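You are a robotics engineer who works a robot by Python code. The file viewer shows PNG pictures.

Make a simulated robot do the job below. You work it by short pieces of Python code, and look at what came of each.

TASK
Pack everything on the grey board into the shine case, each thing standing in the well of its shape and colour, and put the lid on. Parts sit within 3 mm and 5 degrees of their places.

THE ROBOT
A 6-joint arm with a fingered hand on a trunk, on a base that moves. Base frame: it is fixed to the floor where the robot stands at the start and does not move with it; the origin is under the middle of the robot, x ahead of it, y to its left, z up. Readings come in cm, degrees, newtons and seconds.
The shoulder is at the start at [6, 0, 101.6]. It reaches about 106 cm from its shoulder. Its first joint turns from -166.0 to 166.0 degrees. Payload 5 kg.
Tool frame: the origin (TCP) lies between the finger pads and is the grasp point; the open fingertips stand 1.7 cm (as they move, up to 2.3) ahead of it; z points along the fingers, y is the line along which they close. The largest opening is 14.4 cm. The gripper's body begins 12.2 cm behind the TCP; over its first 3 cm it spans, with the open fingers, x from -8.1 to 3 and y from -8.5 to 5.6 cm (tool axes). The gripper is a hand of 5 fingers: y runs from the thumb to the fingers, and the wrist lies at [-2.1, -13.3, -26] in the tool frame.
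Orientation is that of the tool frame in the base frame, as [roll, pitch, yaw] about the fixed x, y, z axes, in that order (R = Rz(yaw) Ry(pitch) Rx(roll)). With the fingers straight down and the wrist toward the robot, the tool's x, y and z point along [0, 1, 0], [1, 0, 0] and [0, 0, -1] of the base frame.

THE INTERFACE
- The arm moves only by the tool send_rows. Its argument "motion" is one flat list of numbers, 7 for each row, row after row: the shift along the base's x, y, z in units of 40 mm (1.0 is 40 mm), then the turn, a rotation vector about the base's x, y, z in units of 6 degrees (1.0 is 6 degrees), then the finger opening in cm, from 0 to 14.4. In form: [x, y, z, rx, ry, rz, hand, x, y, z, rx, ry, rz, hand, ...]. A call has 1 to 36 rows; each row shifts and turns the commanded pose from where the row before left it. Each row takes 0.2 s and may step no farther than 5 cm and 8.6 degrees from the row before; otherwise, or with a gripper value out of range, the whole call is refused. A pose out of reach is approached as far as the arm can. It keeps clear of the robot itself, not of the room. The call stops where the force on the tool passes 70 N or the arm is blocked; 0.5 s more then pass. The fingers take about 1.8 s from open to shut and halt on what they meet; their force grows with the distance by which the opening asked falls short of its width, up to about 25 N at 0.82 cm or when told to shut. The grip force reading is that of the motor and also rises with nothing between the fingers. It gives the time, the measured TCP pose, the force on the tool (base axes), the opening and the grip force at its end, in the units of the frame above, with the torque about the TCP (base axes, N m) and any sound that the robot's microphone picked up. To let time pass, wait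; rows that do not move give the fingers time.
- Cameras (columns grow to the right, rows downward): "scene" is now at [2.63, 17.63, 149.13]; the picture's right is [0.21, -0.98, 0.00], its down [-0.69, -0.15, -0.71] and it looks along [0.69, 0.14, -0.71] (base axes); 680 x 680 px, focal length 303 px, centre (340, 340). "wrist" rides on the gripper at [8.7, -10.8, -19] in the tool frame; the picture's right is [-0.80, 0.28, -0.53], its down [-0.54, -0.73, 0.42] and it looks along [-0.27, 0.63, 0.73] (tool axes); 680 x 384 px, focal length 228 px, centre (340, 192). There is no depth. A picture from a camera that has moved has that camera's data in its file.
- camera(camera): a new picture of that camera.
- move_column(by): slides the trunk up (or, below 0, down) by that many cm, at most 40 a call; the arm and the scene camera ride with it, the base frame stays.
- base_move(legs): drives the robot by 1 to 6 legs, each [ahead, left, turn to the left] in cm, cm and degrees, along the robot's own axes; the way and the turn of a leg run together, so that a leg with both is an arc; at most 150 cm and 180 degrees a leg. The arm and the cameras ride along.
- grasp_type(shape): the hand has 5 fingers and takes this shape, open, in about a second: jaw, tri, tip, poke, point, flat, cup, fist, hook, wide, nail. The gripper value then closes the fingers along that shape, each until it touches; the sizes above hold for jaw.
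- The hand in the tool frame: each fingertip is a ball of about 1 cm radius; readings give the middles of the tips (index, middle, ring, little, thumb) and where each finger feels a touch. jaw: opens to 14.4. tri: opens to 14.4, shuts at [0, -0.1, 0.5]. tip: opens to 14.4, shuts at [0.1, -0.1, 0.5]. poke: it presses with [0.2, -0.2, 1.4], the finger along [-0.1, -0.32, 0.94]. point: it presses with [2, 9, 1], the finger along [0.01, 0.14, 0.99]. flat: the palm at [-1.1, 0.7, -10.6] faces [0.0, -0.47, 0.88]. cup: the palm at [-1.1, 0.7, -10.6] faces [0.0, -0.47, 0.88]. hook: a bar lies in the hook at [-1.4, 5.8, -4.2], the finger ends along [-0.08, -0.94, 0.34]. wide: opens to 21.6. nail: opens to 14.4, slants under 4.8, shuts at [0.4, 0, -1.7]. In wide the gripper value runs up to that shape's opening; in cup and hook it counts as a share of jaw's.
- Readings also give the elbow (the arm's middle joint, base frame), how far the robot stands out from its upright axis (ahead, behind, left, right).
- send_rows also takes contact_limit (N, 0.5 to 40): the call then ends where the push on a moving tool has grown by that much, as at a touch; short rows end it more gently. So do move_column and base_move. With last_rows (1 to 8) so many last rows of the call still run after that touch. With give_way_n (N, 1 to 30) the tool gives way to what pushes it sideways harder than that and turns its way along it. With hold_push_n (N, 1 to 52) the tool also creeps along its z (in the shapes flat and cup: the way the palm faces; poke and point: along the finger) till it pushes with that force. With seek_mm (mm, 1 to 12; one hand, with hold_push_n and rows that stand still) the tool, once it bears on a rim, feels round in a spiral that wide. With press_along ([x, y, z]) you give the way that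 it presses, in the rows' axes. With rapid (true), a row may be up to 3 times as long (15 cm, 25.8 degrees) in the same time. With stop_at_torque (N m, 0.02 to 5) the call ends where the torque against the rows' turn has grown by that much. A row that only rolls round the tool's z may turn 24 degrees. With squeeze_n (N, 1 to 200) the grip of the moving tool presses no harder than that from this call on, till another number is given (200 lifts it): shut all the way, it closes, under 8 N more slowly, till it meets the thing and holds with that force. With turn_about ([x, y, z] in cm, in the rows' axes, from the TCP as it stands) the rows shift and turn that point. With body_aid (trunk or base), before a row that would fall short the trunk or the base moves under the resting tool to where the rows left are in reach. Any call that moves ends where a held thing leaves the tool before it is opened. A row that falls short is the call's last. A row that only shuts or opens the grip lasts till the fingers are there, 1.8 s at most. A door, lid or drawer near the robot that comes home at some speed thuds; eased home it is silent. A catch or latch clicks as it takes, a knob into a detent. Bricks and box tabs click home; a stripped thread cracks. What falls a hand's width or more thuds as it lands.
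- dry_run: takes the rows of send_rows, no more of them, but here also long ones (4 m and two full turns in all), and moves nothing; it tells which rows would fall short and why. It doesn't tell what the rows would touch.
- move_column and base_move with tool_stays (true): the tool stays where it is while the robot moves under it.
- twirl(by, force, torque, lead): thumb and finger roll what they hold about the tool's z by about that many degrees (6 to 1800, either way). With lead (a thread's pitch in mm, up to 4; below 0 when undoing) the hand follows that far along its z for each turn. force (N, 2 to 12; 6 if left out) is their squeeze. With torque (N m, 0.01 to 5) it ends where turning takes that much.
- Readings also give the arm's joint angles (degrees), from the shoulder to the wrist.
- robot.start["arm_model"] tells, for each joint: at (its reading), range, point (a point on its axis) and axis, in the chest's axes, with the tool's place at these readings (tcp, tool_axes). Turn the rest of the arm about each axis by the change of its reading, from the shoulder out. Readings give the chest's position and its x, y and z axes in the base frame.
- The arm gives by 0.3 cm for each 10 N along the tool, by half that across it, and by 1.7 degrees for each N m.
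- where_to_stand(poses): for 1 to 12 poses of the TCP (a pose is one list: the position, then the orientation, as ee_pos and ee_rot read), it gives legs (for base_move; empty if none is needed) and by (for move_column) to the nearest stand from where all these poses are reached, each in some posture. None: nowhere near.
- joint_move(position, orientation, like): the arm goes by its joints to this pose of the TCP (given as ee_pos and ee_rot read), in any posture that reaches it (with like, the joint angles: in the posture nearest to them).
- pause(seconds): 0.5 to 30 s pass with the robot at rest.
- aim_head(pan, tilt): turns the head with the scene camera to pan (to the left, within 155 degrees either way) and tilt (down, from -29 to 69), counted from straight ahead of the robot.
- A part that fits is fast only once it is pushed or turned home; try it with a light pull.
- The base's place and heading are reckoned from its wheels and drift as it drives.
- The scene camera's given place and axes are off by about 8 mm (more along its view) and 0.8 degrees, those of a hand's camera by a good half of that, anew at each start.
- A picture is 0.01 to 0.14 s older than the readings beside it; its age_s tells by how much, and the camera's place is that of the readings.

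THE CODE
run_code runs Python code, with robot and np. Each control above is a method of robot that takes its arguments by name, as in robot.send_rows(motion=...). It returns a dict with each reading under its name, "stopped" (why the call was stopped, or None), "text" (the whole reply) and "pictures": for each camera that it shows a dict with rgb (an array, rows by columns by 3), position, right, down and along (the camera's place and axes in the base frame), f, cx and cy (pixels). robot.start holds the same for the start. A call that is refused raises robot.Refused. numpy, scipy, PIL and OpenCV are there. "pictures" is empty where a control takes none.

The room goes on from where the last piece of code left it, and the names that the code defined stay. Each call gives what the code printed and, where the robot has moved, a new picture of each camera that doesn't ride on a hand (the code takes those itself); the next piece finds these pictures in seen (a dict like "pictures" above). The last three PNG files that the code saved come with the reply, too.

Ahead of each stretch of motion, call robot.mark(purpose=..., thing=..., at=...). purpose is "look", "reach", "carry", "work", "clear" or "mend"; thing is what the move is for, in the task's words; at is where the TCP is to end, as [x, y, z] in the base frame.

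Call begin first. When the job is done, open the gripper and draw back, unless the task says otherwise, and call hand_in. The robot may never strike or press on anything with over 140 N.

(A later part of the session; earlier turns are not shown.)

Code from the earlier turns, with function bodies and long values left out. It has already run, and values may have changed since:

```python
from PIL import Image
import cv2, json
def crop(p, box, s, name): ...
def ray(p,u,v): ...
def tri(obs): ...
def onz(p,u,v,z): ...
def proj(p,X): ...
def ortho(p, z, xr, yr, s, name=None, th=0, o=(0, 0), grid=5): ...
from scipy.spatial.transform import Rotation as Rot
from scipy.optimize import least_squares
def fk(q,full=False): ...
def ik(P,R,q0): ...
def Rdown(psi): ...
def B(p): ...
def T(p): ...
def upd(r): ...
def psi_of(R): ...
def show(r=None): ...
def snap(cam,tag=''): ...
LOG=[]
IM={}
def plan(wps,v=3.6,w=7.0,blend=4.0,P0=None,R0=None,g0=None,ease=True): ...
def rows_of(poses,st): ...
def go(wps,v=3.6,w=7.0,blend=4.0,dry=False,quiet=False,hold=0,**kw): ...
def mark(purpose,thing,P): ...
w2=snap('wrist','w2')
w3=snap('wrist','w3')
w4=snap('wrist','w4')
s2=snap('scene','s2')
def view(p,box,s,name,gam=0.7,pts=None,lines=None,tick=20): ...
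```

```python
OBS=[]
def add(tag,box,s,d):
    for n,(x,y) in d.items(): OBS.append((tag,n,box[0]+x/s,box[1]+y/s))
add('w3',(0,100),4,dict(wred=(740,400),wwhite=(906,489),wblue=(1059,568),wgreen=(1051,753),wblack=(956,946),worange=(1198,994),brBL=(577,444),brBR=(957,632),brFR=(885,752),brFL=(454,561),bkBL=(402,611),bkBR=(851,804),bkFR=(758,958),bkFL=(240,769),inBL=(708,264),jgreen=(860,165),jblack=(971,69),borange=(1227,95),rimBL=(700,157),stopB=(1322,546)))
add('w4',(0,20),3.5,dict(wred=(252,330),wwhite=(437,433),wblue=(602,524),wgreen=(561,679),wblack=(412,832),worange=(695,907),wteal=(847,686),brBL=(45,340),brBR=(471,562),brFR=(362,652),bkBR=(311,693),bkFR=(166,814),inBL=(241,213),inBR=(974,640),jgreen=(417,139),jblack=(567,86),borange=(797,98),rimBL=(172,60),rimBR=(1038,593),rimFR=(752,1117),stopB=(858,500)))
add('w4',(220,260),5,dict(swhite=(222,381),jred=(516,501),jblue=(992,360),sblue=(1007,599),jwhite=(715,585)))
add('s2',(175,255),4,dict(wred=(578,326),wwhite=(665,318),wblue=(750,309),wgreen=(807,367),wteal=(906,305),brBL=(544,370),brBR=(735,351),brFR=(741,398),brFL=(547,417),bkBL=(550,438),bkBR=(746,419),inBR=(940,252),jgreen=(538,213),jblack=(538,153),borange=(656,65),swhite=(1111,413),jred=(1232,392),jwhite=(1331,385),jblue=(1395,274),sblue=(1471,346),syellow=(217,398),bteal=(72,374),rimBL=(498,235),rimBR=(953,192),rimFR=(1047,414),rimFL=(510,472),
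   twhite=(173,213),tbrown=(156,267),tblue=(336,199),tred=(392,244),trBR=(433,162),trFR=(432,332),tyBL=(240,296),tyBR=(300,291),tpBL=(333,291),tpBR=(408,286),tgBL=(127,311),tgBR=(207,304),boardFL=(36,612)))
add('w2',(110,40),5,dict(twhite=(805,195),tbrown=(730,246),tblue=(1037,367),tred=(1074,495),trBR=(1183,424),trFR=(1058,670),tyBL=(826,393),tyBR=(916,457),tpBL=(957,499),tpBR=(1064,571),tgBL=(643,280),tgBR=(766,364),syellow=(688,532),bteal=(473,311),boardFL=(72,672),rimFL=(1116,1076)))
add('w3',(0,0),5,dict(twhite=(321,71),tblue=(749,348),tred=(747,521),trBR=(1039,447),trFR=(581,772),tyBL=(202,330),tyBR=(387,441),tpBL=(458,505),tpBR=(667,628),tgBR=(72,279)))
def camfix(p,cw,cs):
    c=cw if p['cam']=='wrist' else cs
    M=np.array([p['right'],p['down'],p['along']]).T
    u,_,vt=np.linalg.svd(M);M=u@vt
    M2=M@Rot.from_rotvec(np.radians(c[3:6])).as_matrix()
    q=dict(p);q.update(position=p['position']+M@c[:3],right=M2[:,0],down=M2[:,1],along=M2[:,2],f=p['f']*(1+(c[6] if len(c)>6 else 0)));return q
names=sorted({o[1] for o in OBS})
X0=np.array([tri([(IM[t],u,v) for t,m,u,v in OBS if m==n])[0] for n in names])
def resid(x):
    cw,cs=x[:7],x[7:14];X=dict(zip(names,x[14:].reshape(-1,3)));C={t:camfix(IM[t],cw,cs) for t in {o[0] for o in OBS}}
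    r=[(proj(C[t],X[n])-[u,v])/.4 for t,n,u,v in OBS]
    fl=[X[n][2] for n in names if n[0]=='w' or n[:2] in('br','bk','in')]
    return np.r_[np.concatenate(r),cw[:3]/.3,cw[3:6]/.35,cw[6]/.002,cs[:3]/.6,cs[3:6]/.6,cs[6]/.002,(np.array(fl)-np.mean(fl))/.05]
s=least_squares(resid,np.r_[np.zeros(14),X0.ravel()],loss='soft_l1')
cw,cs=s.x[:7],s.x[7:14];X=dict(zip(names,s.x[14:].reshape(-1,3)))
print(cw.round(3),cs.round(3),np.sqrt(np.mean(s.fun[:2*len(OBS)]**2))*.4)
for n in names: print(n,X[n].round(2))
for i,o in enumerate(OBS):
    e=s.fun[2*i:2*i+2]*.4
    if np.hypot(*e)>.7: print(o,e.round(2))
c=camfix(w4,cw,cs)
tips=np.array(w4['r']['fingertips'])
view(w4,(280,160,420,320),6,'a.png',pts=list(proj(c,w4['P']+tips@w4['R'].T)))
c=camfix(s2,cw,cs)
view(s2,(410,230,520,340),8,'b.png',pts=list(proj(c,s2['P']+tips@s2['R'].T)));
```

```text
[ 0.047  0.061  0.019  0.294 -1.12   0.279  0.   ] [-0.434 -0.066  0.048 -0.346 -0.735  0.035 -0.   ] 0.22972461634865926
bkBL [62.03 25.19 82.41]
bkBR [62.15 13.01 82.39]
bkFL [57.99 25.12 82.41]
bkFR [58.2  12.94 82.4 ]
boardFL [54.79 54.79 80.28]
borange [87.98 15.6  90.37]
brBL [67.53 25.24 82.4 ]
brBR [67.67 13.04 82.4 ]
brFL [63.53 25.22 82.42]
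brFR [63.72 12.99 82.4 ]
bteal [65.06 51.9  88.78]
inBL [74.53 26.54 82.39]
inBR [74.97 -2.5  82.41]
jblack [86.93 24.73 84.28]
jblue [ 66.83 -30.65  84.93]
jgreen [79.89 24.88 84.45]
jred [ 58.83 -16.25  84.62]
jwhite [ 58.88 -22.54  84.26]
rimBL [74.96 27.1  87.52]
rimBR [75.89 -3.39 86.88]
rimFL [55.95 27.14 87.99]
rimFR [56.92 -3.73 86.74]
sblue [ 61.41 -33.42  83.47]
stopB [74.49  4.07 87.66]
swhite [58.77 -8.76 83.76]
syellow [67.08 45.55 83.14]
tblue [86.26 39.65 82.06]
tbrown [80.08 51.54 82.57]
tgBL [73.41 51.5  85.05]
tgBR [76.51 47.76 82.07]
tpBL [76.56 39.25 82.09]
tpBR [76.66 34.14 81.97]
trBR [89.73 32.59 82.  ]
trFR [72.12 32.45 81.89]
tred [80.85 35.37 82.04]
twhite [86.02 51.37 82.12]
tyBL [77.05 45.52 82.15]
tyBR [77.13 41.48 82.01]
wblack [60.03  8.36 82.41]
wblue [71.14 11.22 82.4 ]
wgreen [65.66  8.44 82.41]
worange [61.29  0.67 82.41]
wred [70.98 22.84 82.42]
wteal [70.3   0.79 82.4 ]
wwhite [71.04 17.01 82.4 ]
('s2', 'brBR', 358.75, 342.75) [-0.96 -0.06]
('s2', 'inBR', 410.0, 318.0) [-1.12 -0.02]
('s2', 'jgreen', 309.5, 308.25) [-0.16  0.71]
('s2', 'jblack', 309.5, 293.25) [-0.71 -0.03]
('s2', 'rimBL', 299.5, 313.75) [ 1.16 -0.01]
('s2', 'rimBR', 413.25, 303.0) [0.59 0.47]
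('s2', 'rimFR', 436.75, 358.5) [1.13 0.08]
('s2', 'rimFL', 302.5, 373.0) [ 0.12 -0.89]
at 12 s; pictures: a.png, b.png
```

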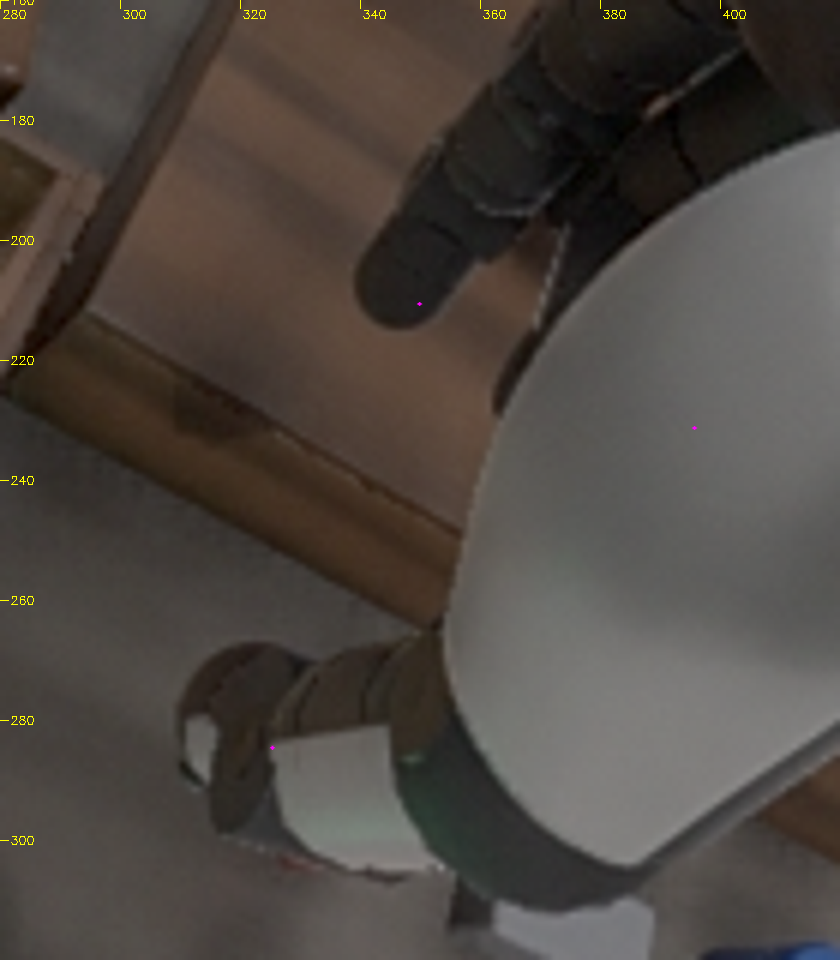

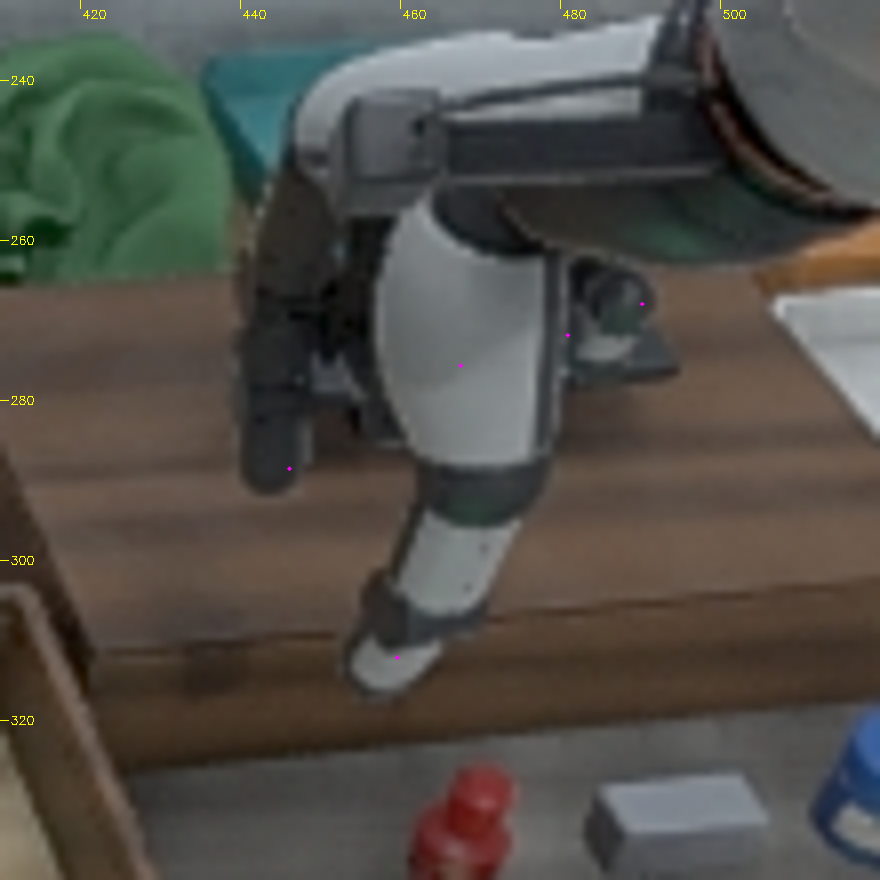

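```python
from scipy.ndimage import map_coordinates, gaussian_filter
def fimg(p):
    if 'fi' not in p: p['fi']=gaussian_filter(np.asarray(p['rgb']).astype(float),(.5,.5,0))
    return p['fi']
def samp(p,uv):
    f=fimg(p);return np.stack([map_coordinates(f[...,k],[uv[...,1]-.5,uv[...,0]-.5],order=1,mode='nearest') for k in range(3)],-1)
def edges(p,uv,nrm,rng=2.0,minG=3.0,sig=None):
    t=np.arange(-rng-.75,rng+.76,.25);tan=np.stack([-nrm[:,1],nrm[:,0]],-1)
    prof=sum(samp(p,uv[:,None]+t[None,:,None]*nrm[:,None]+k*tan[:,None]) for k in(-.7,0,.7))/3
    g=np.linalg.norm(prof[:,4:]-prof[:,:-4],axis=-1);tt=t[2:-2]
    sig=sig or rng
    out=np.full(len(uv),np.nan);G=np.zeros(len(uv))
    for i in range(len(uv)):
        gi=g[i];pk=np.where((gi[1:-1]>=gi[:-2])&(gi[1:-1]>gi[2:])&(gi[1:-1]>minG))[0]+1
        if not len(pk): continue
        j=pk[np.argmax(gi[pk]*np.exp(-.5*(tt[pk]/sig)**2))]
        a=j;b=j
        while a>0 and gi[a-1]<gi[a] and gi[a-1]>.7*gi[j]: a-=1
        while b<len(gi)-1 and gi[b+1]<gi[b] and gi[b+1]>.7*gi[j]: b+=1
        w_=gi[a:b+1]-.7*gi[j];out[i]=(w_*tt[a:b+1]).sum()/w_.sum();G[i]=gi[j]
    return out,G
def circ(c,r,n=40,a0=0,a1=360):
    t=np.radians(a0+(a1-a0)*(np.arange(n)+.5)/n)
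    return np.asarray(c,float)+r*np.stack([np.cos(t),np.sin(t),0*t],-1),np.stack([-np.sin(t),np.cos(t),0*t],-1)
def seg(A,Bp,n=12,m=.1):
    A=np.asarray(A,float);Bp=np.asarray(Bp,float);t=np.linspace(m,1-m,n)[:,None];d=(Bp-A)/np.linalg.norm(Bp-A)
    return A+t*(Bp-A),np.tile(d,(n,1))
def corners(c,la,lb,yaw):
    R=Rot.from_euler('z',yaw,degrees=True).as_matrix()
    return np.asarray(c,float)+np.array([[la/2,lb/2,0],[la/2,-lb/2,0],[-la/2,-lb/2,0],[-la/2,lb/2,0]])@R.T  # BL BR FR FL
def rect(c,la,lb,yaw,n=10,sides=(0,1,2,3),m=.1):
    C=corners(c,la,lb,yaw);L=[seg(C[i],C[(i+1)%4],n,m) for i in sides]
    return np.concatenate([l[0] for l in L]),np.concatenate([l[1] for l in L])
HANDPOLY=np.array([(680,215),(580,160),(440,115),(400,120),(370,165),(335,200),(338,218),(352,222),(350,262),(308,264),(305,300),(345,312),(390,315),(455,265),(500,320),(560,375),(600,384),(680,384)],np.int32)
HM=cv2.fillPoly(np.zeros((384,680),np.uint8),[HANDPOLY],1)
def measure(c,P,Tn,rng,mask=True,minG=3.0):
    uv=proj(c,P);d=proj(c,P+.01*Tn)-uv;d/=np.linalg.norm(d,axis=1)[:,None];n=np.stack([d[:,1],-d[:,0]],-1)
    H,W=c['rgb'].shape[:2]
    ok=(uv[:,0]>3)&(uv[:,0]<W-3)&(uv[:,1]>3)&(uv[:,1]<H-3)&((P-c['position'])@c['along']>1)
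    if c['cam']=='wrist' and mask is not False:
        M=HM if mask is True else mask
        ok&=M[np.clip(uv[:,1].astype(int),0,383),np.clip(uv[:,0].astype(int),0,679)]==0
    e,G=edges(c,uv,n,rng,minG);ok&=~np.isnan(e)
    return ok,uv+np.nan_to_num(e)[:,None]*n,n,G
for p in LOG: fimg(p)
# parameters
PAR={'cw':cw.copy(),'cs':cs.copy(),'zi':np.array([82.4]),'zt':np.array([82.05]),'cyaw':np.array([.6]),'tyaw':np.array([1.0])}
for n,r_ in dict(wred=2.15,wwhite=2.1,wblue=2.1,wgreen=2.2,wblack=2.15,worange=1.7,wteal=1.7,twhite=1.9,tbrown=1.6,tblue=1.8,tred=1.55).items(): PAR[n]=np.r_[X[n][:2],r_]
PAR['tyellow']=np.array([86.13,45.5,1.85])
PAR['wbr']=np.array([65.6,19.12,4.0,12.2]);PAR['wbk']=np.array([60.1,19.06,4.0,12.2])
PAR['tp']=np.array([75.4,36.65,2.4,5.1]);PAR['ty']=np.array([75.3,43.5,3.6,4.05]);PAR['tg']=np.array([75.2,50.2,2.4,5.0]);PAR['tray']=np.array([80.75,43.4,17.6,21.8])
def prim(n,A):
    if n in('wbr','wbk'): return rect([*A[n][:2],A['zi'][0]],*A[n][2:],A['cyaw'][0])
    if n in('tp','ty','tg','tray'): return rect([*A[n][:2],A['zt'][0]],*A[n][2:],A['tyaw'][0],n=6 if n!='tray' else 16)
    return circ([*A[n][:2],A['zi' if n[0]=='w' else 'zt'][0]],A[n][2],32)
CW=['wred','wwhite','wblue','wgreen','wblack','worange','wteal','wbr','wbk'];TW=['twhite','tyellow','tblue','tbrown','tred','tp','ty','tg','tray']
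SEE={'w2':[n for n in TW if n not in('tyellow','tblue')],'w3':[n for n in CW if n!='wteal']+TW,'w4':CW,'s2':['wred','wwhite','wblue','wgreen','wteal','wbr']+[n for n in TW if n!='tyellow']}
def cam(tag,A=None):
    A=A or PAR;p=IM[tag];q=camfix(p,A['cw'],A['cs'])
    d=A.get('d_'+tag)
    if d is not None:
        Rd=Rot.from_rotvec(np.radians(d[3:])).as_matrix();o=p['P'] if p['cam']=='wrist' else q['position']
        q['position']=o+Rd@(q['position']-o)+d[:3]
        for k in('right','down','along'): q[k]=Rd@q[k]
    return q
for t in SEE: PAR['d_'+t]=np.zeros(6)
TIPOBS=[('w4',0,280+400/6,160+284/6,1.0),('w4',4,280+258/6,160+722/6,2.0),('s2',0,410+272/8,230+463/8,.6),('s2',4,410+383/8,230+657/8,.8)]
def bundle(rngs=(2.5,1.5,1.2),free=None):
  global EM
  for rng in rngs:
    EM=[]
    for t,L in SEE.items():
        c=cam(t)
        for n in L:
            P,Tn=prim(n,PAR);ok,q,nr,G=measure(c,P,Tn,rng if c['cam']=='wrist' else min(rng,1.5))
            if ok.sum()>3: EM.append((t,n,ok,q[ok],nr[ok]))
    keys=free or list(PAR);sz=[len(PAR[k]) for k in keys]
    def un(x):
        A=dict(PAR);A.update(zip(keys,np.split(x,np.cumsum(sz)[:-1])));return A
    def f(x):
        A=un(x);C={t:cam(t,A) for t in set(SEE)|{o[0] for o in TIPOBS}};PR={n:prim(n,A)[0] for n in {e[1] for e in EM}}
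        r=[((proj(C[t],PR[n][ok])-q)*nr).sum(1)/(.35 if C[t]['cam']=='wrist' else .5) for t,n,ok,q,nr in EM]
        for t,i,u,v,sg in TIPOBS:
            p=IM[t];r.append((proj(C[t],p['P']+p['R']@np.array(p['r']['fingertips'][i]))-[u,v])/sg)
        r+=[A['cw']/np.array([.3,.3,.3,.4,.4,.4,.002]),A['cs']/np.array([.6,.6,.8,.6,.6,.6,.002])]
        r+=[A[k]/np.array([.03,.03,.03,.06,.06,.06]) for k in A if k.startswith('d_')]
        r+=[(A[k]-PAR[k])/2 for k in keys]
        return np.concatenate(r)
    s=least_squares(f,np.concatenate([PAR[k] for k in keys]),loss='soft_l1',max_nfev=25)
    PAR.update(un(s.x));ne=sum(e[2].sum() for e in EM);print('rng',rng,'n',ne,'med',np.median(np.abs(s.fun[:ne]))*.35)
  return s
s=bundle()
np.set_printoptions(suppress=True,linewidth=160)
for k,v_ in PAR.items(): print(k,v_.round(2))
def loop(P): return np.r_[P,P[:1]]
def over(tag,box,s_,name,L=None):
    c=cam(tag);view(c,box,s_,name,lines=[proj(c,loop(prim(n,PAR)[0])) for n in (L or SEE[tag])])
over('w3',(0,0,380,384),3.5,'a.png');over('w4',(0,60,300,340),4,'b.png');over('w2',(190,40,380,200),6,'c.png')
```

```text
rng 2.5 n 1477 med 0.0804186025728533
rng 1.5 n 1486 med 0.07296399015315315
rng 1.2 n 1483 med 0.07289990329332924
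cw [ 0.21  0.42  0.03  0.28 -0.84  0.34 -0.  ]
cs [-0.28  0.34  0.11 -0.06 -0.49  0.08 -0.  ]
zi [82.42]
zt [81.98]
cyaw [0.58]
tyaw [0.61]
wred [70.97 22.31  2.09]
wwhite [71.02 16.5   2.1 ]
wblue [71.09 10.71  2.08]
wgreen [65.62  7.95  2.08]
wblack [60.02  7.89  2.08]
worange [61.19  0.21  1.69]
wteal [70.19  0.3   1.68]
twhite [86.13 50.85  1.89]
tbrown [80.64 51.2   1.57]
tblue [86.26 39.08  1.87]
tred [80.8  34.82  1.56]
tyellow [86.19 45.07  1.89]
wbr [65.51 18.65  4.   12.2 ]
wbk [60.01 18.6   4.   12.2 ]
tp [75.29 36.16  2.58  5.19]
ty [75.21 42.97  3.8   4.22]
tg [75.15 49.76  2.57  5.18]
tray [80.73 43.01 17.83 22.03]
d_w2 [-0.01 -0.   -0.01 -0.02  0.02  0.03]
d_w3 [ 0.03 -0.01 -0.02 -0.01 -0.03 -0.01]
d_w4 [-0.02  0.    0.03  0.08  0.   -0.01]
d_s2 [-0.  0. -0.  0.  0.  0.]
at 12 s; pictures: a.png, b.png, c.png
```

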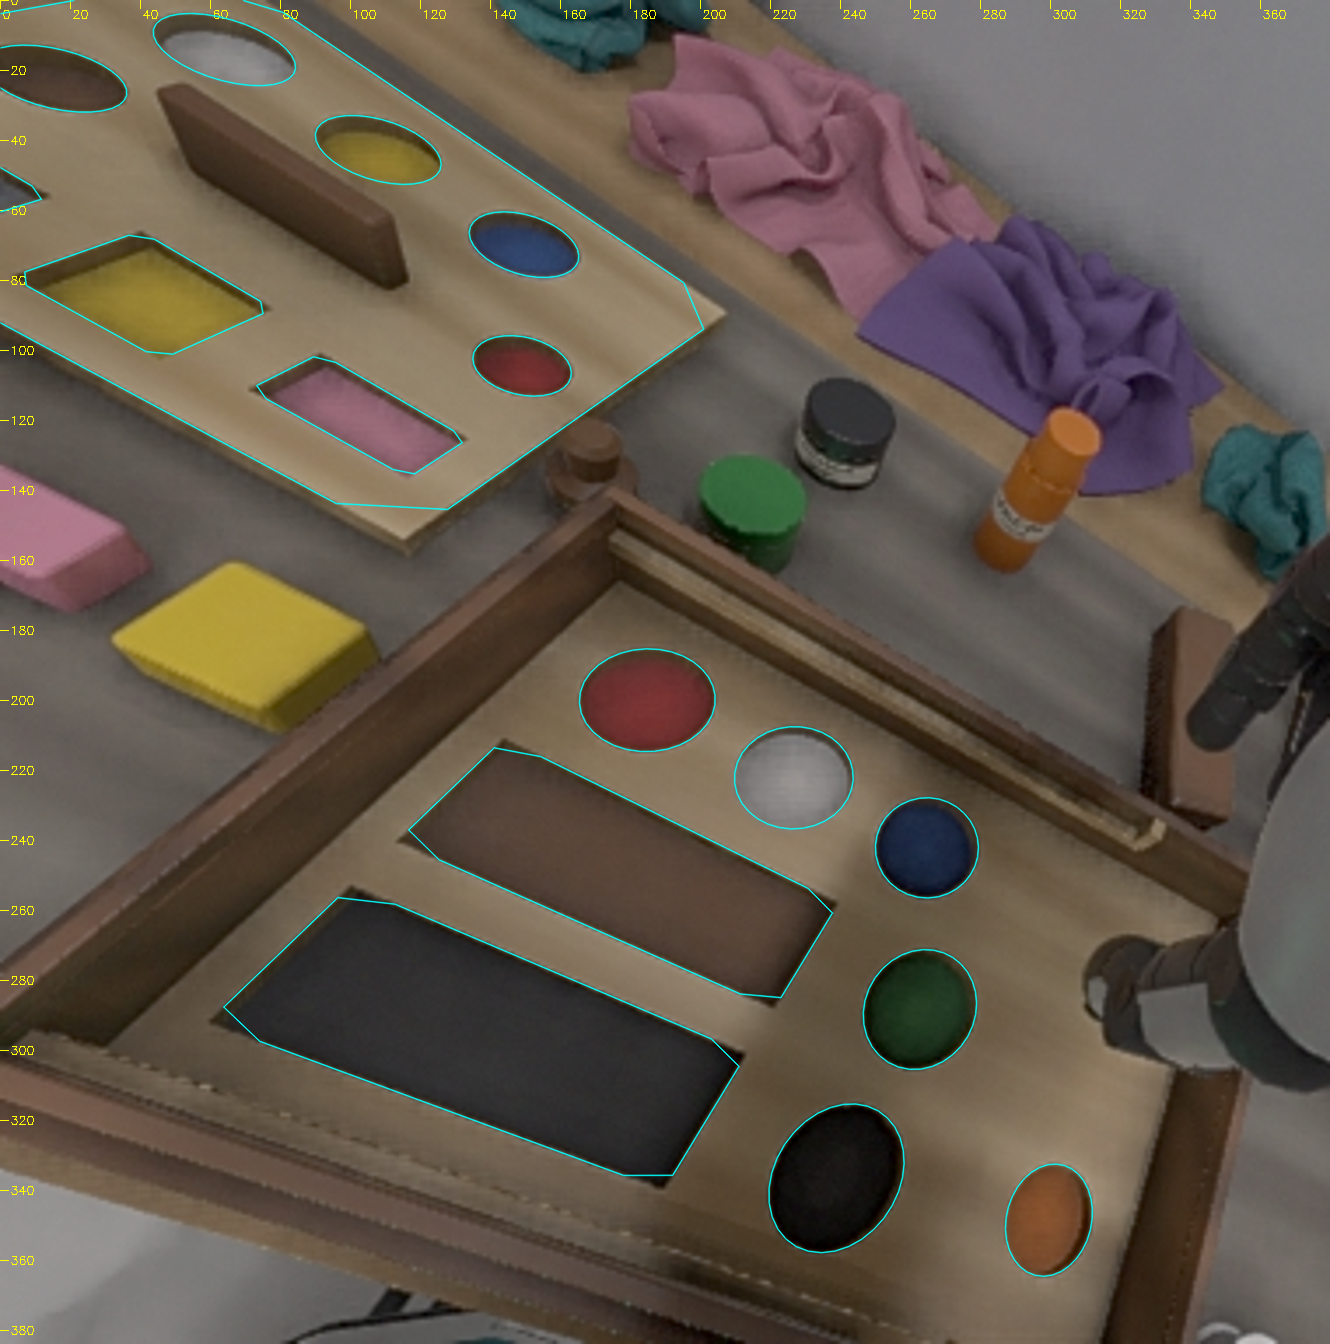

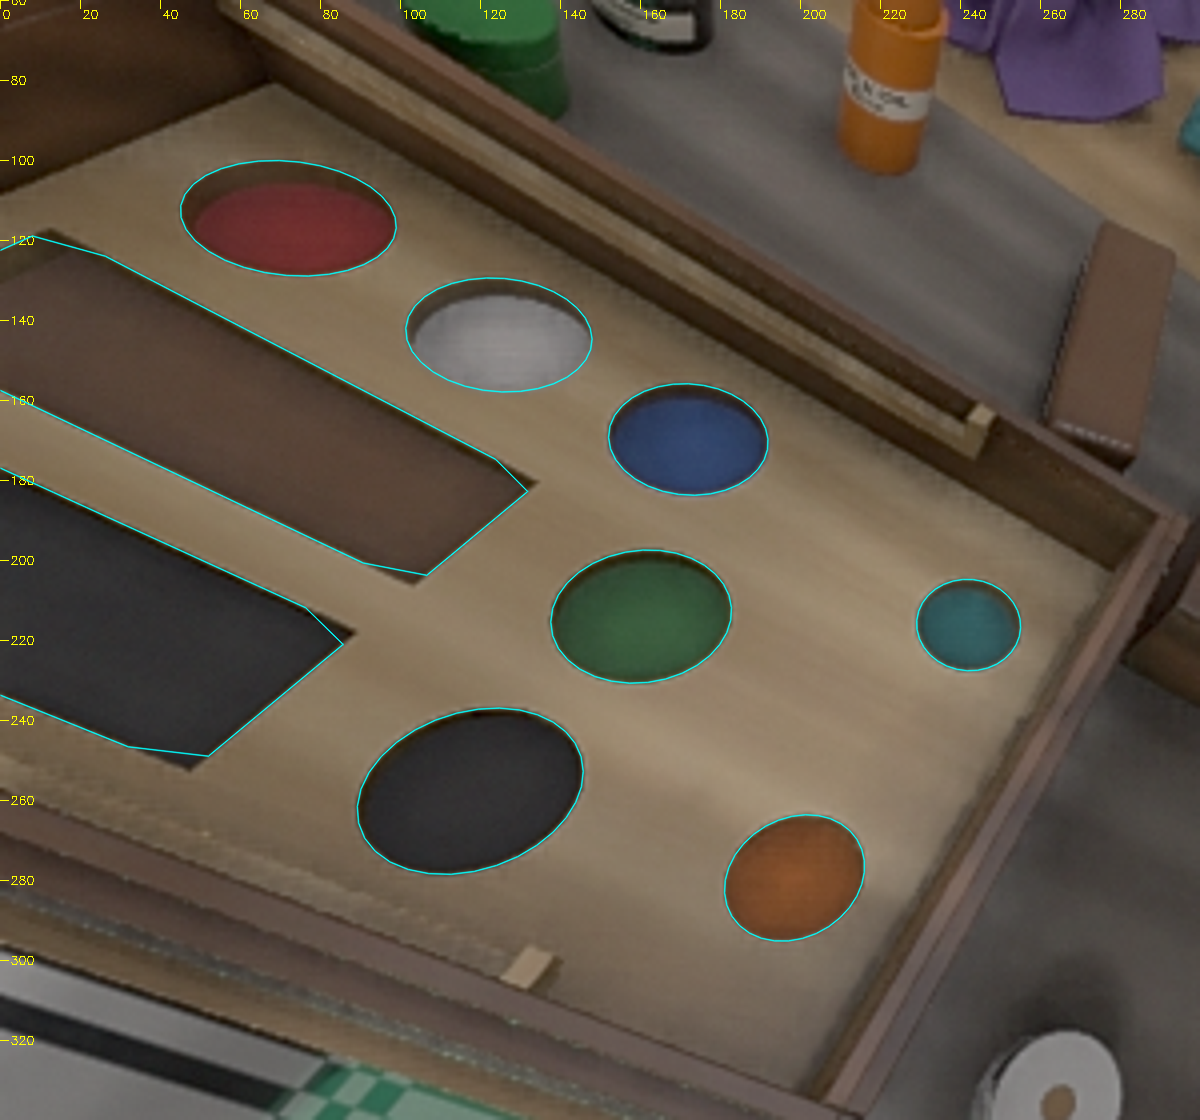

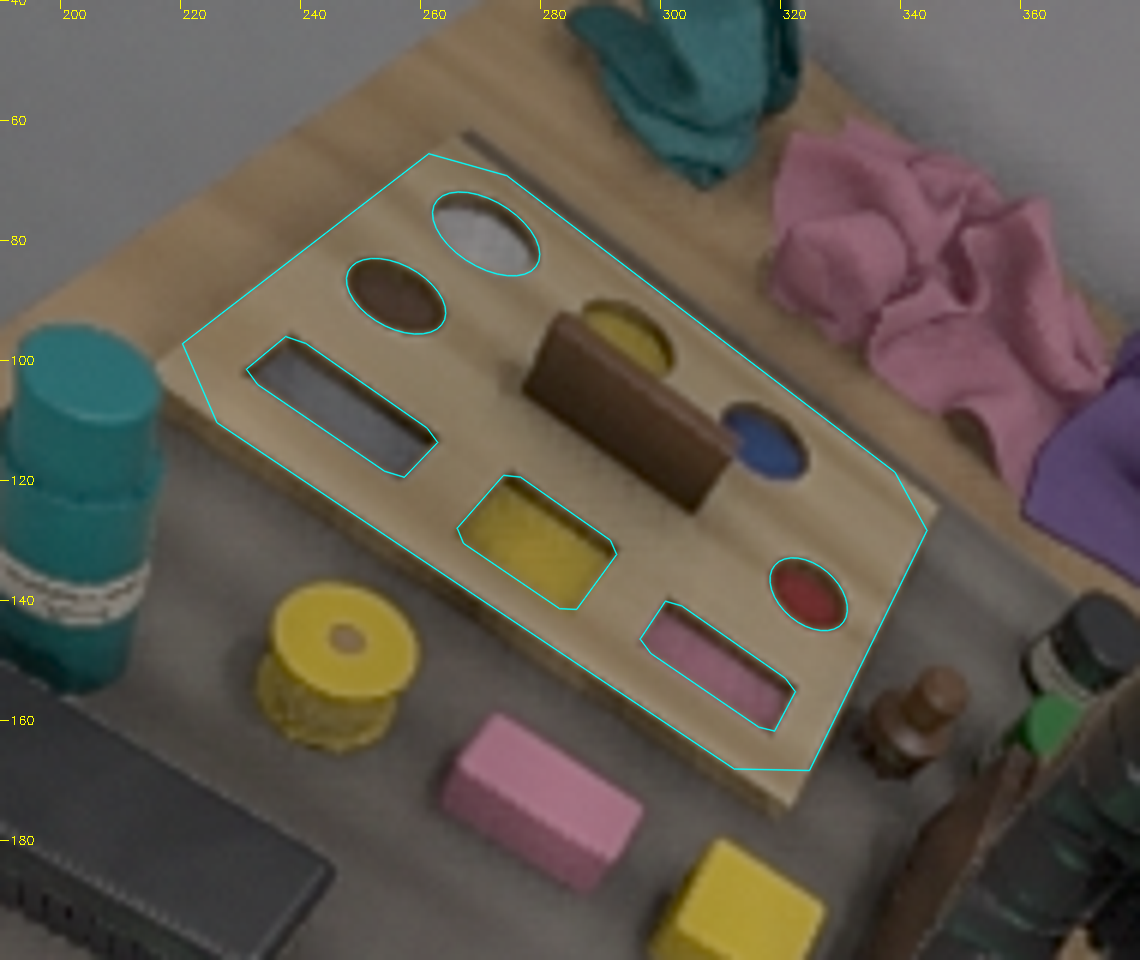

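```python
ZB=80.4
def cyl_curves(c,a,b,r,z0,z1,top=True,bot=True,sides=True,n=36,toparc=None):
    d=c['position'][:2]-[a,b];D=np.linalg.norm(d);ph=np.degrees(np.arctan2(d[1],d[0]));al=np.degrees(np.arccos(min(r/D,1)))
    L=[]
    if top: L.append(circ([a,b,z1],r,n) if toparc is None else circ([a,b,z1],r,n//2,ph-toparc,ph+toparc))
    if bot: L.append(circ([a,b,z0],r,n//2,ph-al*.95,ph+al*.95))
    if sides:
        for s_ in(1,-1):
            t=np.radians(ph+s_*al);q=[a+r*np.cos(t),b+r*np.sin(t)];L.append(seg([*q,z0],[*q,z1],max(4,int((z1-z0)*1.8)),.12))
    return L
def box_curves(c,a,b,la,lb,yaw,z0,z1,vis=None,m=.15):
    Ct=corners([a,b,z1],la,lb,yaw);Cb=corners([a,b,z0],la,lb,yaw);L=[]
    if vis is None: vis=box_vis(c,a,b,la,lb,yaw)
    for i in range(4):
        j=(i+1)%4;n=int(np.clip(round((lb if i%2==0 else la)/2)*2+4,6,20)) if False else 10
        L.append(seg(Ct[i],Ct[j],n,m))
        if vis[i]: L.append(seg(Cb[i],Cb[j],n,m))
        if vis[i]!=vis[j]: L.append(seg(Cb[j],Ct[j],4,.25))
    return L
def box_vis(c,a,b,la,lb,yaw):
    C=corners([a,b,0],la,lb,yaw);v=[]
    for i in range(4):
        m=(C[i]+C[(i+1)%4])/2;nn=m[:2]-[a,b];v.append(bool((c['position'][:2]-m[:2])@nn>0))
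    return v
OB={}
def ocurves(o,c,ref=None):
    k=o['k'];z0=o.get('z0',ZB)
    if k=='jar': L=cyl_curves(c,o['a'],o['b'],o['r'],z0,z0+o['h'])
    if k=='spool': L=cyl_curves(c,o['a'],o['b'],o['r'],z0,z0+o['h'],sides=False)+[circ([o['a'],o['b'],z0+o['h']],.45,10)]
    if k=='bot':
        ref=ref or o
        L=cyl_curves(c,o['a'],o['b'],o['r'],z0,z0+o['h1'],top=False) if False else []
        d=c['position'][:2]-[o['a'],o['b']];D=np.linalg.norm(d);ph=np.degrees(np.arctan2(d[1],d[0]))
        L.append(circ([o['a'],o['b'],z0],o['r'],16,ph-75,ph+75));L.append(circ([o['a'],o['b'],z0+o['h']],o['r2'],24))
        for rr,za,zb_,n in((o['r'],z0,z0+o['h1'],10),(o['r2'],z0+o['h1']+(o['h']-o['h1'])*.4,z0+o['h'],4)):
            al=np.degrees(np.arccos(min(rr/D,1)))
            for s_ in(1,-1):
                t=np.radians(ph+s_*al);q=[o['a']+rr*np.cos(t),o['b']+rr*np.sin(t)];L.append(seg([*q,za],[*q,zb_],n,.12))
    if k=='box':
        ref=ref or o
        L=box_curves(c,o['a'],o['b'],o['la'],o['lb'],o['yaw'],z0,z0+o['h'],box_vis(c,ref['a'],ref['b'],ref['la'],ref['lb'],ref['yaw']))
    return L
def cat(L): return np.concatenate([l[0] for l in L]),np.concatenate([l[1] for l in L])
def cyl_fix(c,a,b,r,z0,z1): pass
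_cc=cyl_curves
def cyl_curves(c,a,b,r,z0,z1,top=True,bot=True,sides=True,n=36):
    d=c['position'][:2]-[a,b];D=np.linalg.norm(d);ph=np.degrees(np.arctan2(d[1],d[0]));al=np.degrees(np.arccos(min(r/D,1)))
    L=[circ([a,b,z1],r,n),circ([a,b,z0],r,n//2,ph-al*.95,ph+al*.95)]
    if sides:
        for s_ in(1,-1):
            t=np.radians(ph+s_*al);q=[a+r*np.cos(t),b+r*np.sin(t)];L.append(seg([*q,z0],[*q,z1],6,.12))
    return L
def fit(o,tags,free,rngs=(3,2,1.3,1.0),mask=True,verbose=True):
    o=dict(o);C=[cam(t) for t in tags]
    for rng in rngs:
        E=[]
        for c in C:
            P,Tn=cat(ocurves(o,c));ok,q,nr,G=measure(c,P,Tn,rng if c['cam']=='wrist' else min(rng,1.6),mask);E.append((c,ok,q[ok],nr[ok],np.clip(G[ok]/15,.3,1)))
        x0=np.array([o[k] for k in free],float)
        def f(x):
            o2=dict(o);o2.update(zip(free,x))
            return np.concatenate([((proj(c,cat(ocurves(o2,c,o))[0][ok])-q)*nr).sum(1)*G/.3 for c,ok,q,nr,G in E]+[(x-x0)/np.array([5 if k=='yaw' else .7 for k in free])])
        s=least_squares(f,x0,loss='cauchy');o.update(zip(free,map(float,s.x)))
    if verbose: print({k:(round(v,2) if isinstance(v,float) else v) for k,v in o.items()},'n',len(s.fun),'med %.2f'%(np.median(np.abs(s.fun))*.3))
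    return o
def oview(o,tag,s_=None,name=None,pad=12,size=330,extra=None):
    c=cam(tag);L=[proj(c,l[0]) for l in ocurves(o,c)];A=np.concatenate(L);m=(A.min(0)+A.max(0))/2;h=int((A.max(0)-A.min(0)).max()/2+pad)
    box=(int(m[0])-h,int(m[1])-h,int(m[0])+h,int(m[1])+h)
    im=view(c,box,size/(2*h),name,lines=L+(extra or []),tick=0);return cv2.resize(im,(size,size))
def sheet(ims,name,nc=4):
    ims=list(ims)+[np.zeros_like(ims[0])]*(-len(ims)%nc)
    Image.fromarray(np.vstack([np.hstack(ims[i:i+nc]) for i in range(0,len(ims),nc)])).save(name)
def retri(n): return tri([(cam(t),u,v) for t,m,u,v in OBS if m==n])[0]
ims=[]
for n,tags in dict(jred=['w4','s2'],jblue=['w4','s2'],jwhite=['w4','s2'],jblack=['w3','w4','s2'],jgreen=['w3','w4']).items():
    x=retri(n);o=dict(k='jar',a=x[0],b=x[1],r=1.95,h=4.0,z0=x[2]-4);print(n,x);OB[n]=fit(o,tags,['a','b','r','h','z0']);ims+=[oview(OB[n],t) for t in tags]
for n,tags in dict(swhite=['w4','s2'],sblue=['w4','s2'],syellow=['w2','s2']).items():
    x=retri(n);o=dict(k='spool',a=x[0],b=x[1],r=1.7,h=2.8,z0=x[2]-2.8);print(n,x);OB[n]=fit(o,tags,['a','b','r','h','z0']);ims+=[oview(OB[n],t) for t in tags]
sheet(ims,'a.png',5)
```

```text
jred [ 58.63 -16.56  84.69]
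{'k': 'jar', 'a': 58.66, 'b': -16.81, 'r': 1.98, 'h': 3.75, 'z0': 80.72} n 131 med 0.16
jblue [ 66.57 -31.02  85.05]
{'k': 'jar', 'a': 66.83, 'b': -31.73, 'r': 1.95, 'h': 3.66, 'z0': 80.78} n 135 med 0.16
jwhite [ 58.65 -22.89  84.36]
{'k': 'jar', 'a': 58.52, 'b': -22.84, 'r': 2.01, 'h': 3.51, 'z0': 81.06} n 104 med 0.15
jblack [86.58 24.05 84.57]
{'k': 'jar', 'a': 86.73, 'b': 24.05, 'r': 1.95, 'h': 3.62, 'z0': 80.9} n 192 med 0.16
jgreen [79.68 24.28 84.71]
{'k': 'jar', 'a': 79.81, 'b': 24.32, 'r': 1.93, 'h': 3.87, 'z0': 80.67} n 121 med 0.17
swhite [58.58 -9.14 83.84]
{'k': 'spool', 'a': 58.59, 'b': -9.22, 'r': 1.81, 'h': 2.6, 'z0': 81.03} n 130 med 0.11
sblue [ 61.15 -33.77  83.61]
{'k': 'spool', 'a': 61.15, 'b': -33.84, 'r': 1.76, 'h': 2.84, 'z0': 80.68} n 106 med 0.15
syellow [66.96 45.03 83.16]
{'k': 'spool', 'a': 66.63, 'b': 44.91, 'r': 1.8, 'h': 2.6, 'z0': 80.92} n 133 med 0.09
at 12 s; pictures: a.png
```

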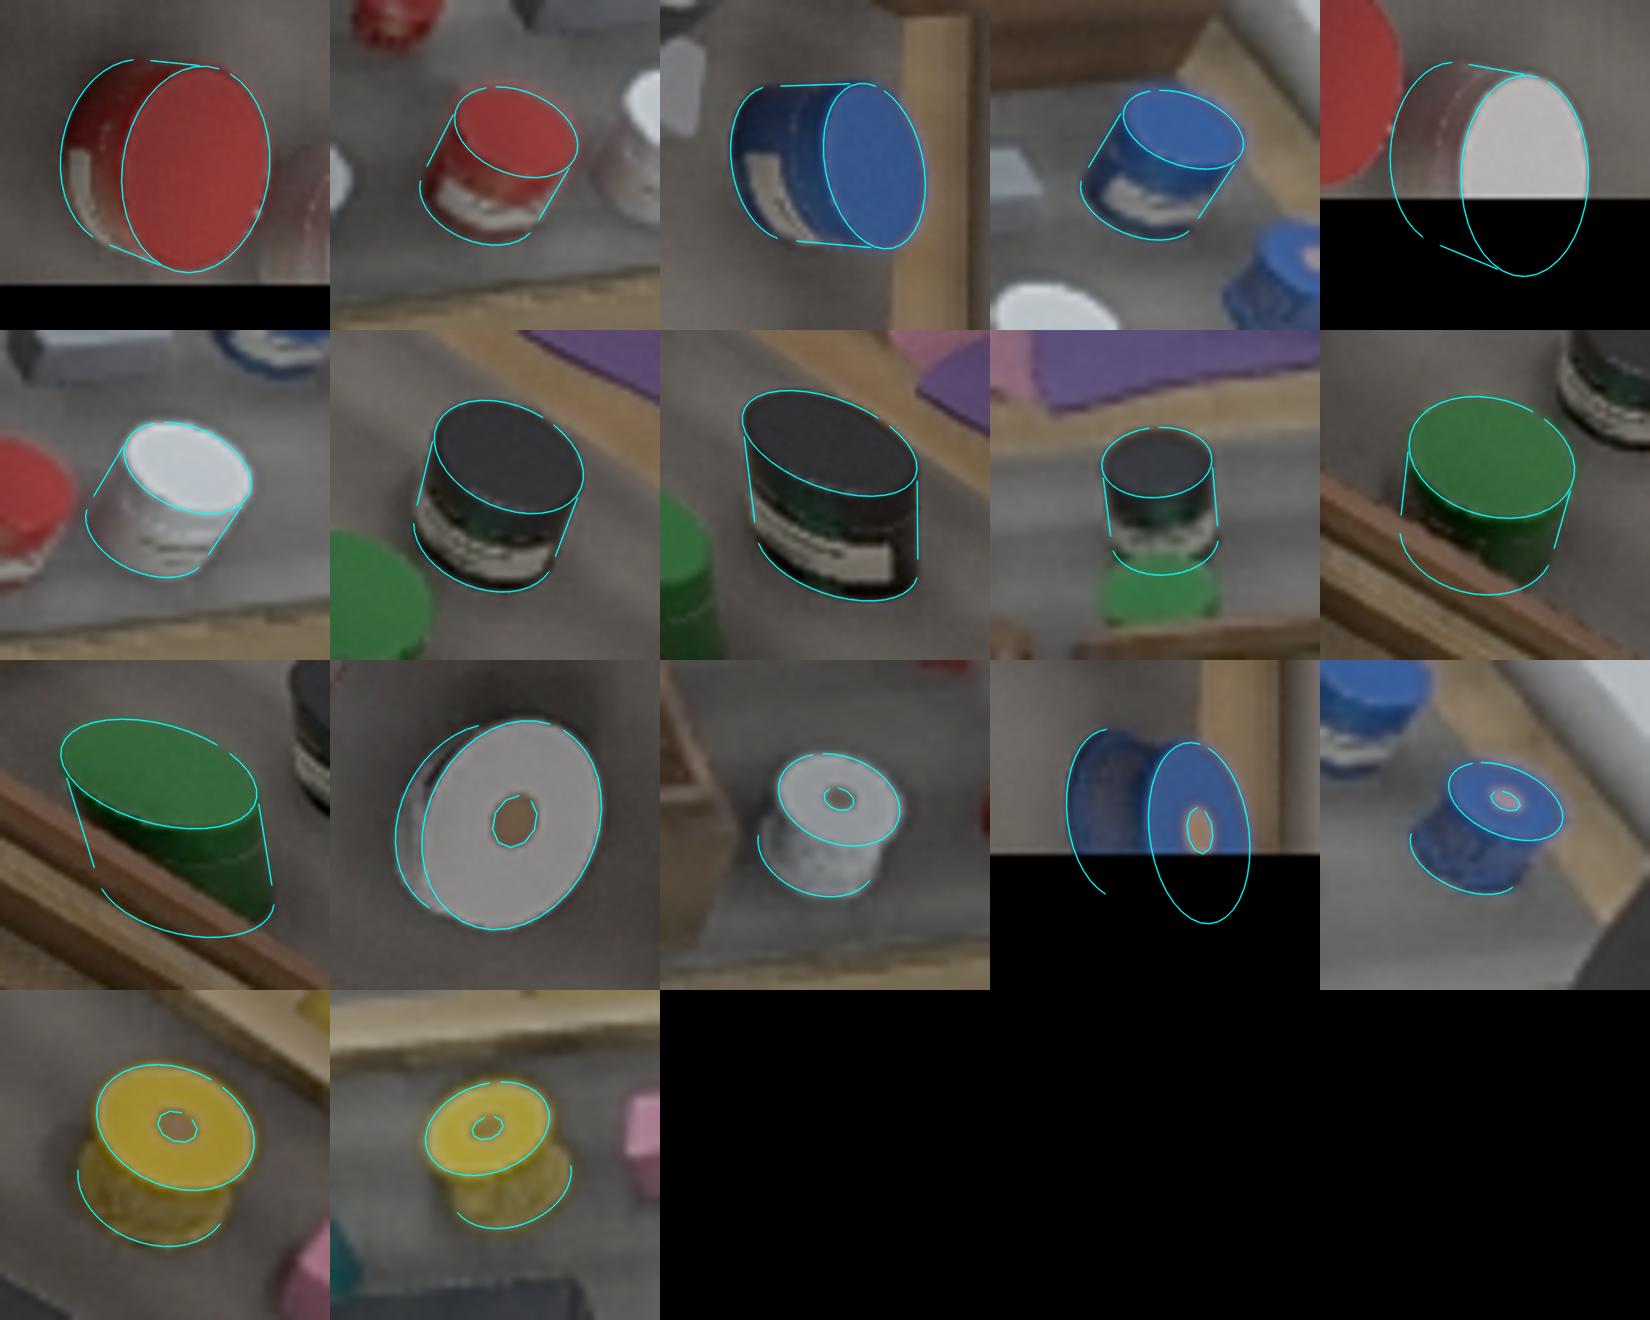

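```python
ZB=80.78
def pz(tag,box,s_,x,y,z): return onz(cam(tag),box[0]+x/s_,box[1]+y/s_,z)
def box_init(tag,box,s_,pts,h):
    C=np.array([pz(tag,box,s_,x,y,ZB+h) for x,y in pts]);m=C.mean(0);d=(C[0]-C[1]+C[3]-C[2])/2
    return dict(k='box',a=m[0],b=m[1],lb=float(np.linalg.norm(d)),la=float(np.linalg.norm((C[0]-C[3]+C[1]-C[2])/2)),yaw=float(np.degrees(np.arctan2(-d[0],d[1]))),h=h,z0=ZB)
ims=[]
for n,o,tags in [('bkbrush',box_init('w2',(110,40),5,[(274,481),(682,725),(601,815),(170,567)],3.0),['w2','s2']),
  ('brbrush',box_init('w4',(0,20),3.5,[(965,333),(918,510),(996,532),(1029,364)][::-1],3.0),['w4','w3','s2']),
  ('pink',box_init('w2',(110,40),5,[(815,594),(936,676),(902,718),(778,638)],2.0),['w2','w3','s2']),
  ('yellow',box_init('w2',(110,40),5,[(1001,698),(1089,758),(1046,822),(956,762)],2.0),['w2','w3','s2']),
  ('grey',box_init('s2',(175,255),4,[(1238,292),(1312,286),(1324,304),(1249,312)],2.0),['s2','w3'])]:
    print(n);OB[n]=fit(o,tags,['a','b','la','lb','yaw','h'],rngs=(4,3,2,1.3,1));ims+=[oview(OB[n],t) for t in tags]
for n,tags in dict(bteal=['w2','s2'],borange=['w3','w4','s2']).items():
    x=retri(n);o=dict(k='bot',a=x[0],b=x[1],r=1.6,r2=1.3,h=x[2]-ZB,h1=(x[2]-ZB)*.75,z0=ZB);print(n,x);OB[n]=fit(o,tags,['a','b','r','r2','h']);ims+=[oview(OB[n],t) for t in tags]
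sheet(ims,'a.png',5)
```

```text
bkbrush
{'k': 'box', 'a': 58.58, 'b': 47.41, 'lb': 11.63, 'la': 3.55, 'yaw': 0.39, 'h': 3.3, 'z0': 80.78} n 140 med 0.15
brbrush
{'k': 'box', 'a': 83.91, 'b': 2.12, 'lb': 11.68, 'la': 3.45, 'yaw': -73.09, 'h': 3.35, 'z0': 80.78} n 184 med 0.15
pink
{'k': 'box', 'a': 66.68, 'b': 38.37, 'lb': 4.91, 'la': 2.25, 'yaw': -0.14, 'h': 2.18, 'z0': 80.78} n 156 med 0.18
yellow
{'k': 'box', 'a': 66.67, 'b': 31.68, 'lb': 3.87, 'la': 3.49, 'yaw': 0.42, 'h': 2.29, 'z0': 80.78} n 202 med 0.14
grey
{'k': 'box', 'a': 66.75, 'b': -24.29, 'lb': 4.94, 'la': 2.27, 'yaw': 1.01, 'h': 2.24, 'z0': 80.78} n 137 med 0.16
bteal [64.39 51.06 89.39]
{'k': 'bot', 'a': 64.58, 'b': 51.17, 'r': 1.58, 'r2': 1.33, 'h': 8.41, 'h1': np.float64(6.46), 'z0': 80.78} n 136 med 0.15
borange [87.77 15.08 90.51]
{'k': 'bot', 'a': 87.88, 'b': 15.09, 'r': 1.54, 'r2': 1.29, 'h': 9.72, 'h1': np.float64(7.3), 'z0': 80.78} n 207 med 0.14
at 12 s; pictures: a.png
```

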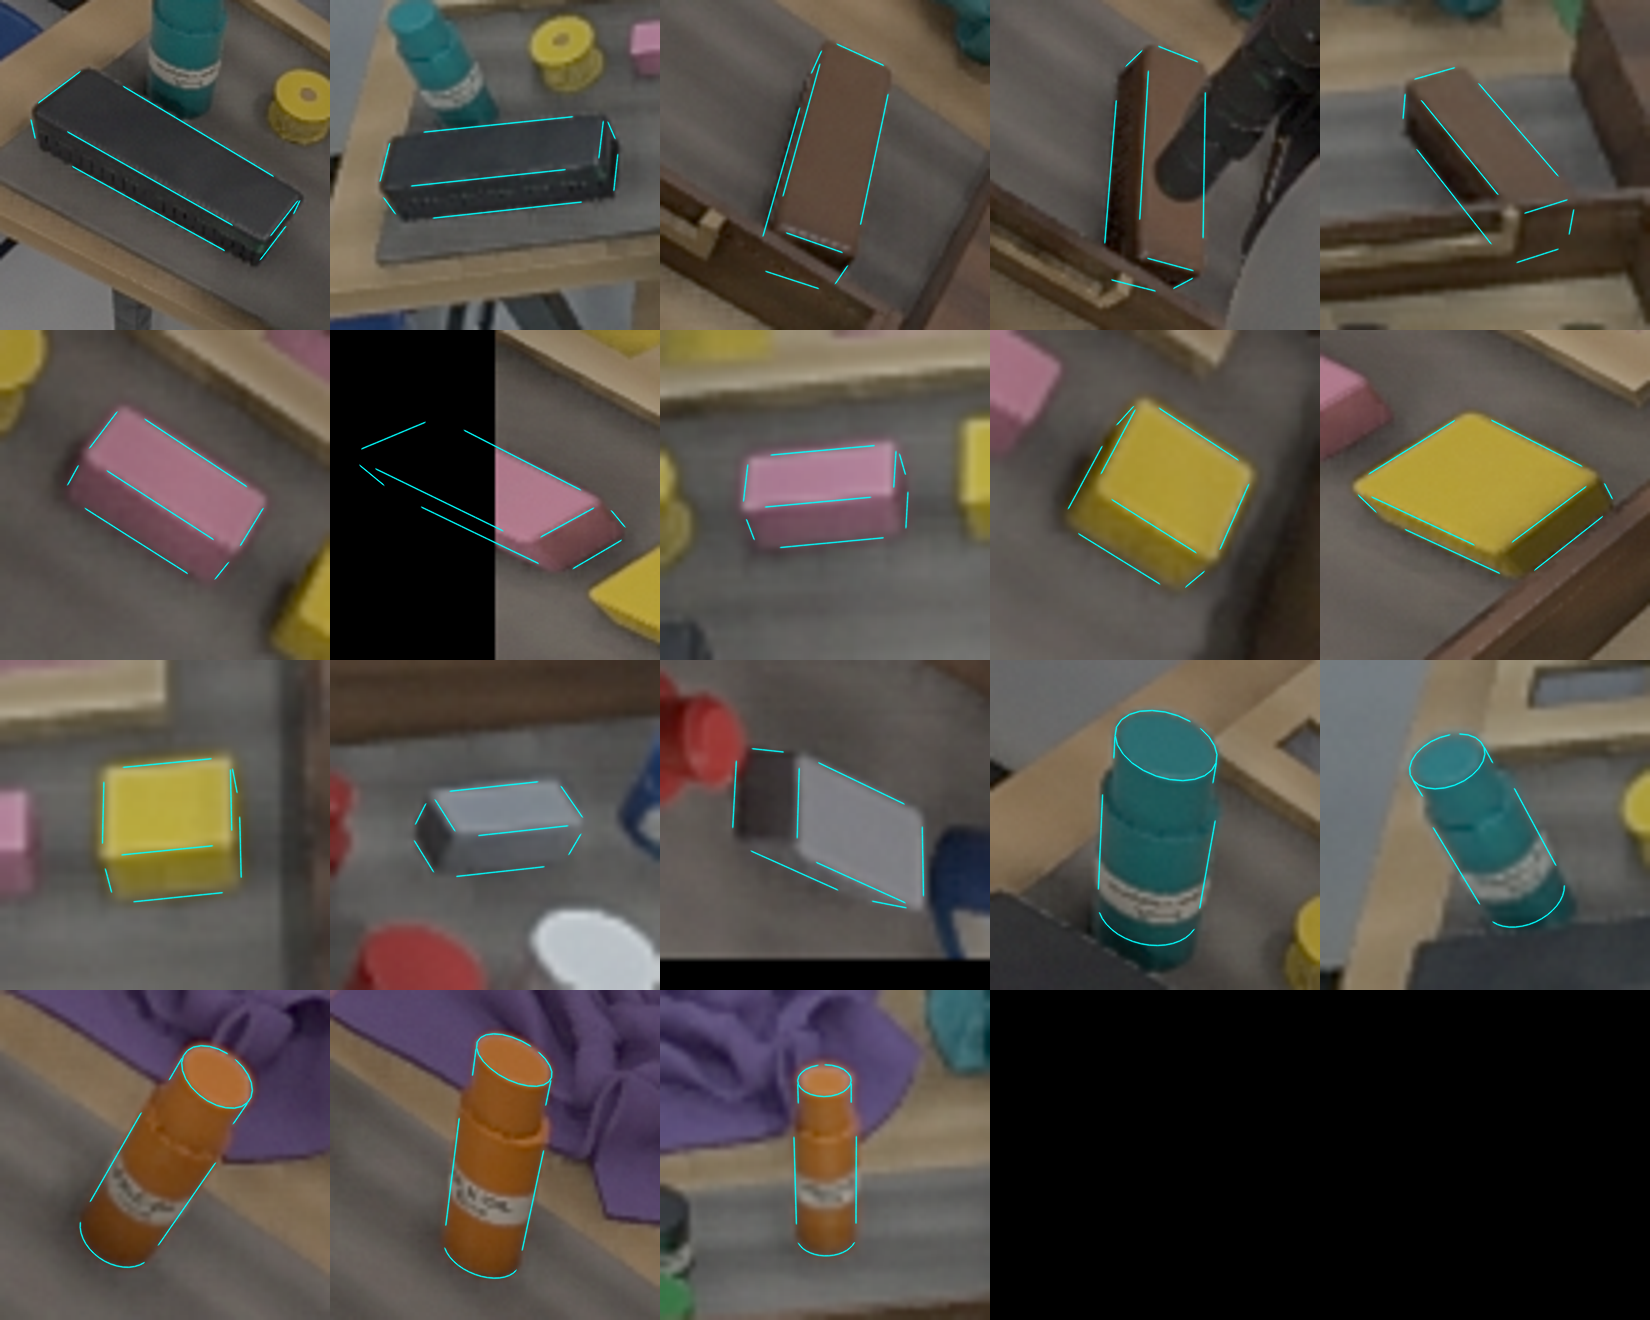

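```python
o=dict(OB['bteal']);x=pz('w2',(110,40),5,473,311,ZB+9.75);o.update(a=x[0],b=x[1],h=9.75,h1=7.3);OB['bteal']=fit(o,['w2','s2'],['a','b','r','r2','h'])
sheet([view(w4,(225,145,305,225),7,None,.6,tick=10),view(w4,(110,280,190,360),7,None,.6,tick=10),view(w4,(170,290,250,370),7,None,.6,tick=10),view(w4,(30,25,110,105),7,None,.6,tick=10),view(w3,(290,205,370,285),7,None,.6,tick=10),view(w3,(150,125,230,205),7,None,.6,tick=10)],'a.png',3)
sheet([view(w3,(0,260,80,340),7,None,.6,tick=10),view(s2,(360,285,440,365),7,None,.6,tick=10),view(s2,(285,305,365,385),7,None,.6,tick=10),view(w2,(290,200,370,280),7,None,.6,tick=10),view(s2,(370,320,450,400),7,None,.6,tick=10),oview(OB['bteal'],'w2',size=560)],'b.png',3)
```

```text
{'k': 'bot', 'a': 63.54, 'b': 50.54, 'r': 1.55, 'r2': 1.28, 'h': 9.64, 'h1': 7.3, 'z0': 80.78} n 129 med 0.14
at 12 s; pictures: a.png, b.png
```

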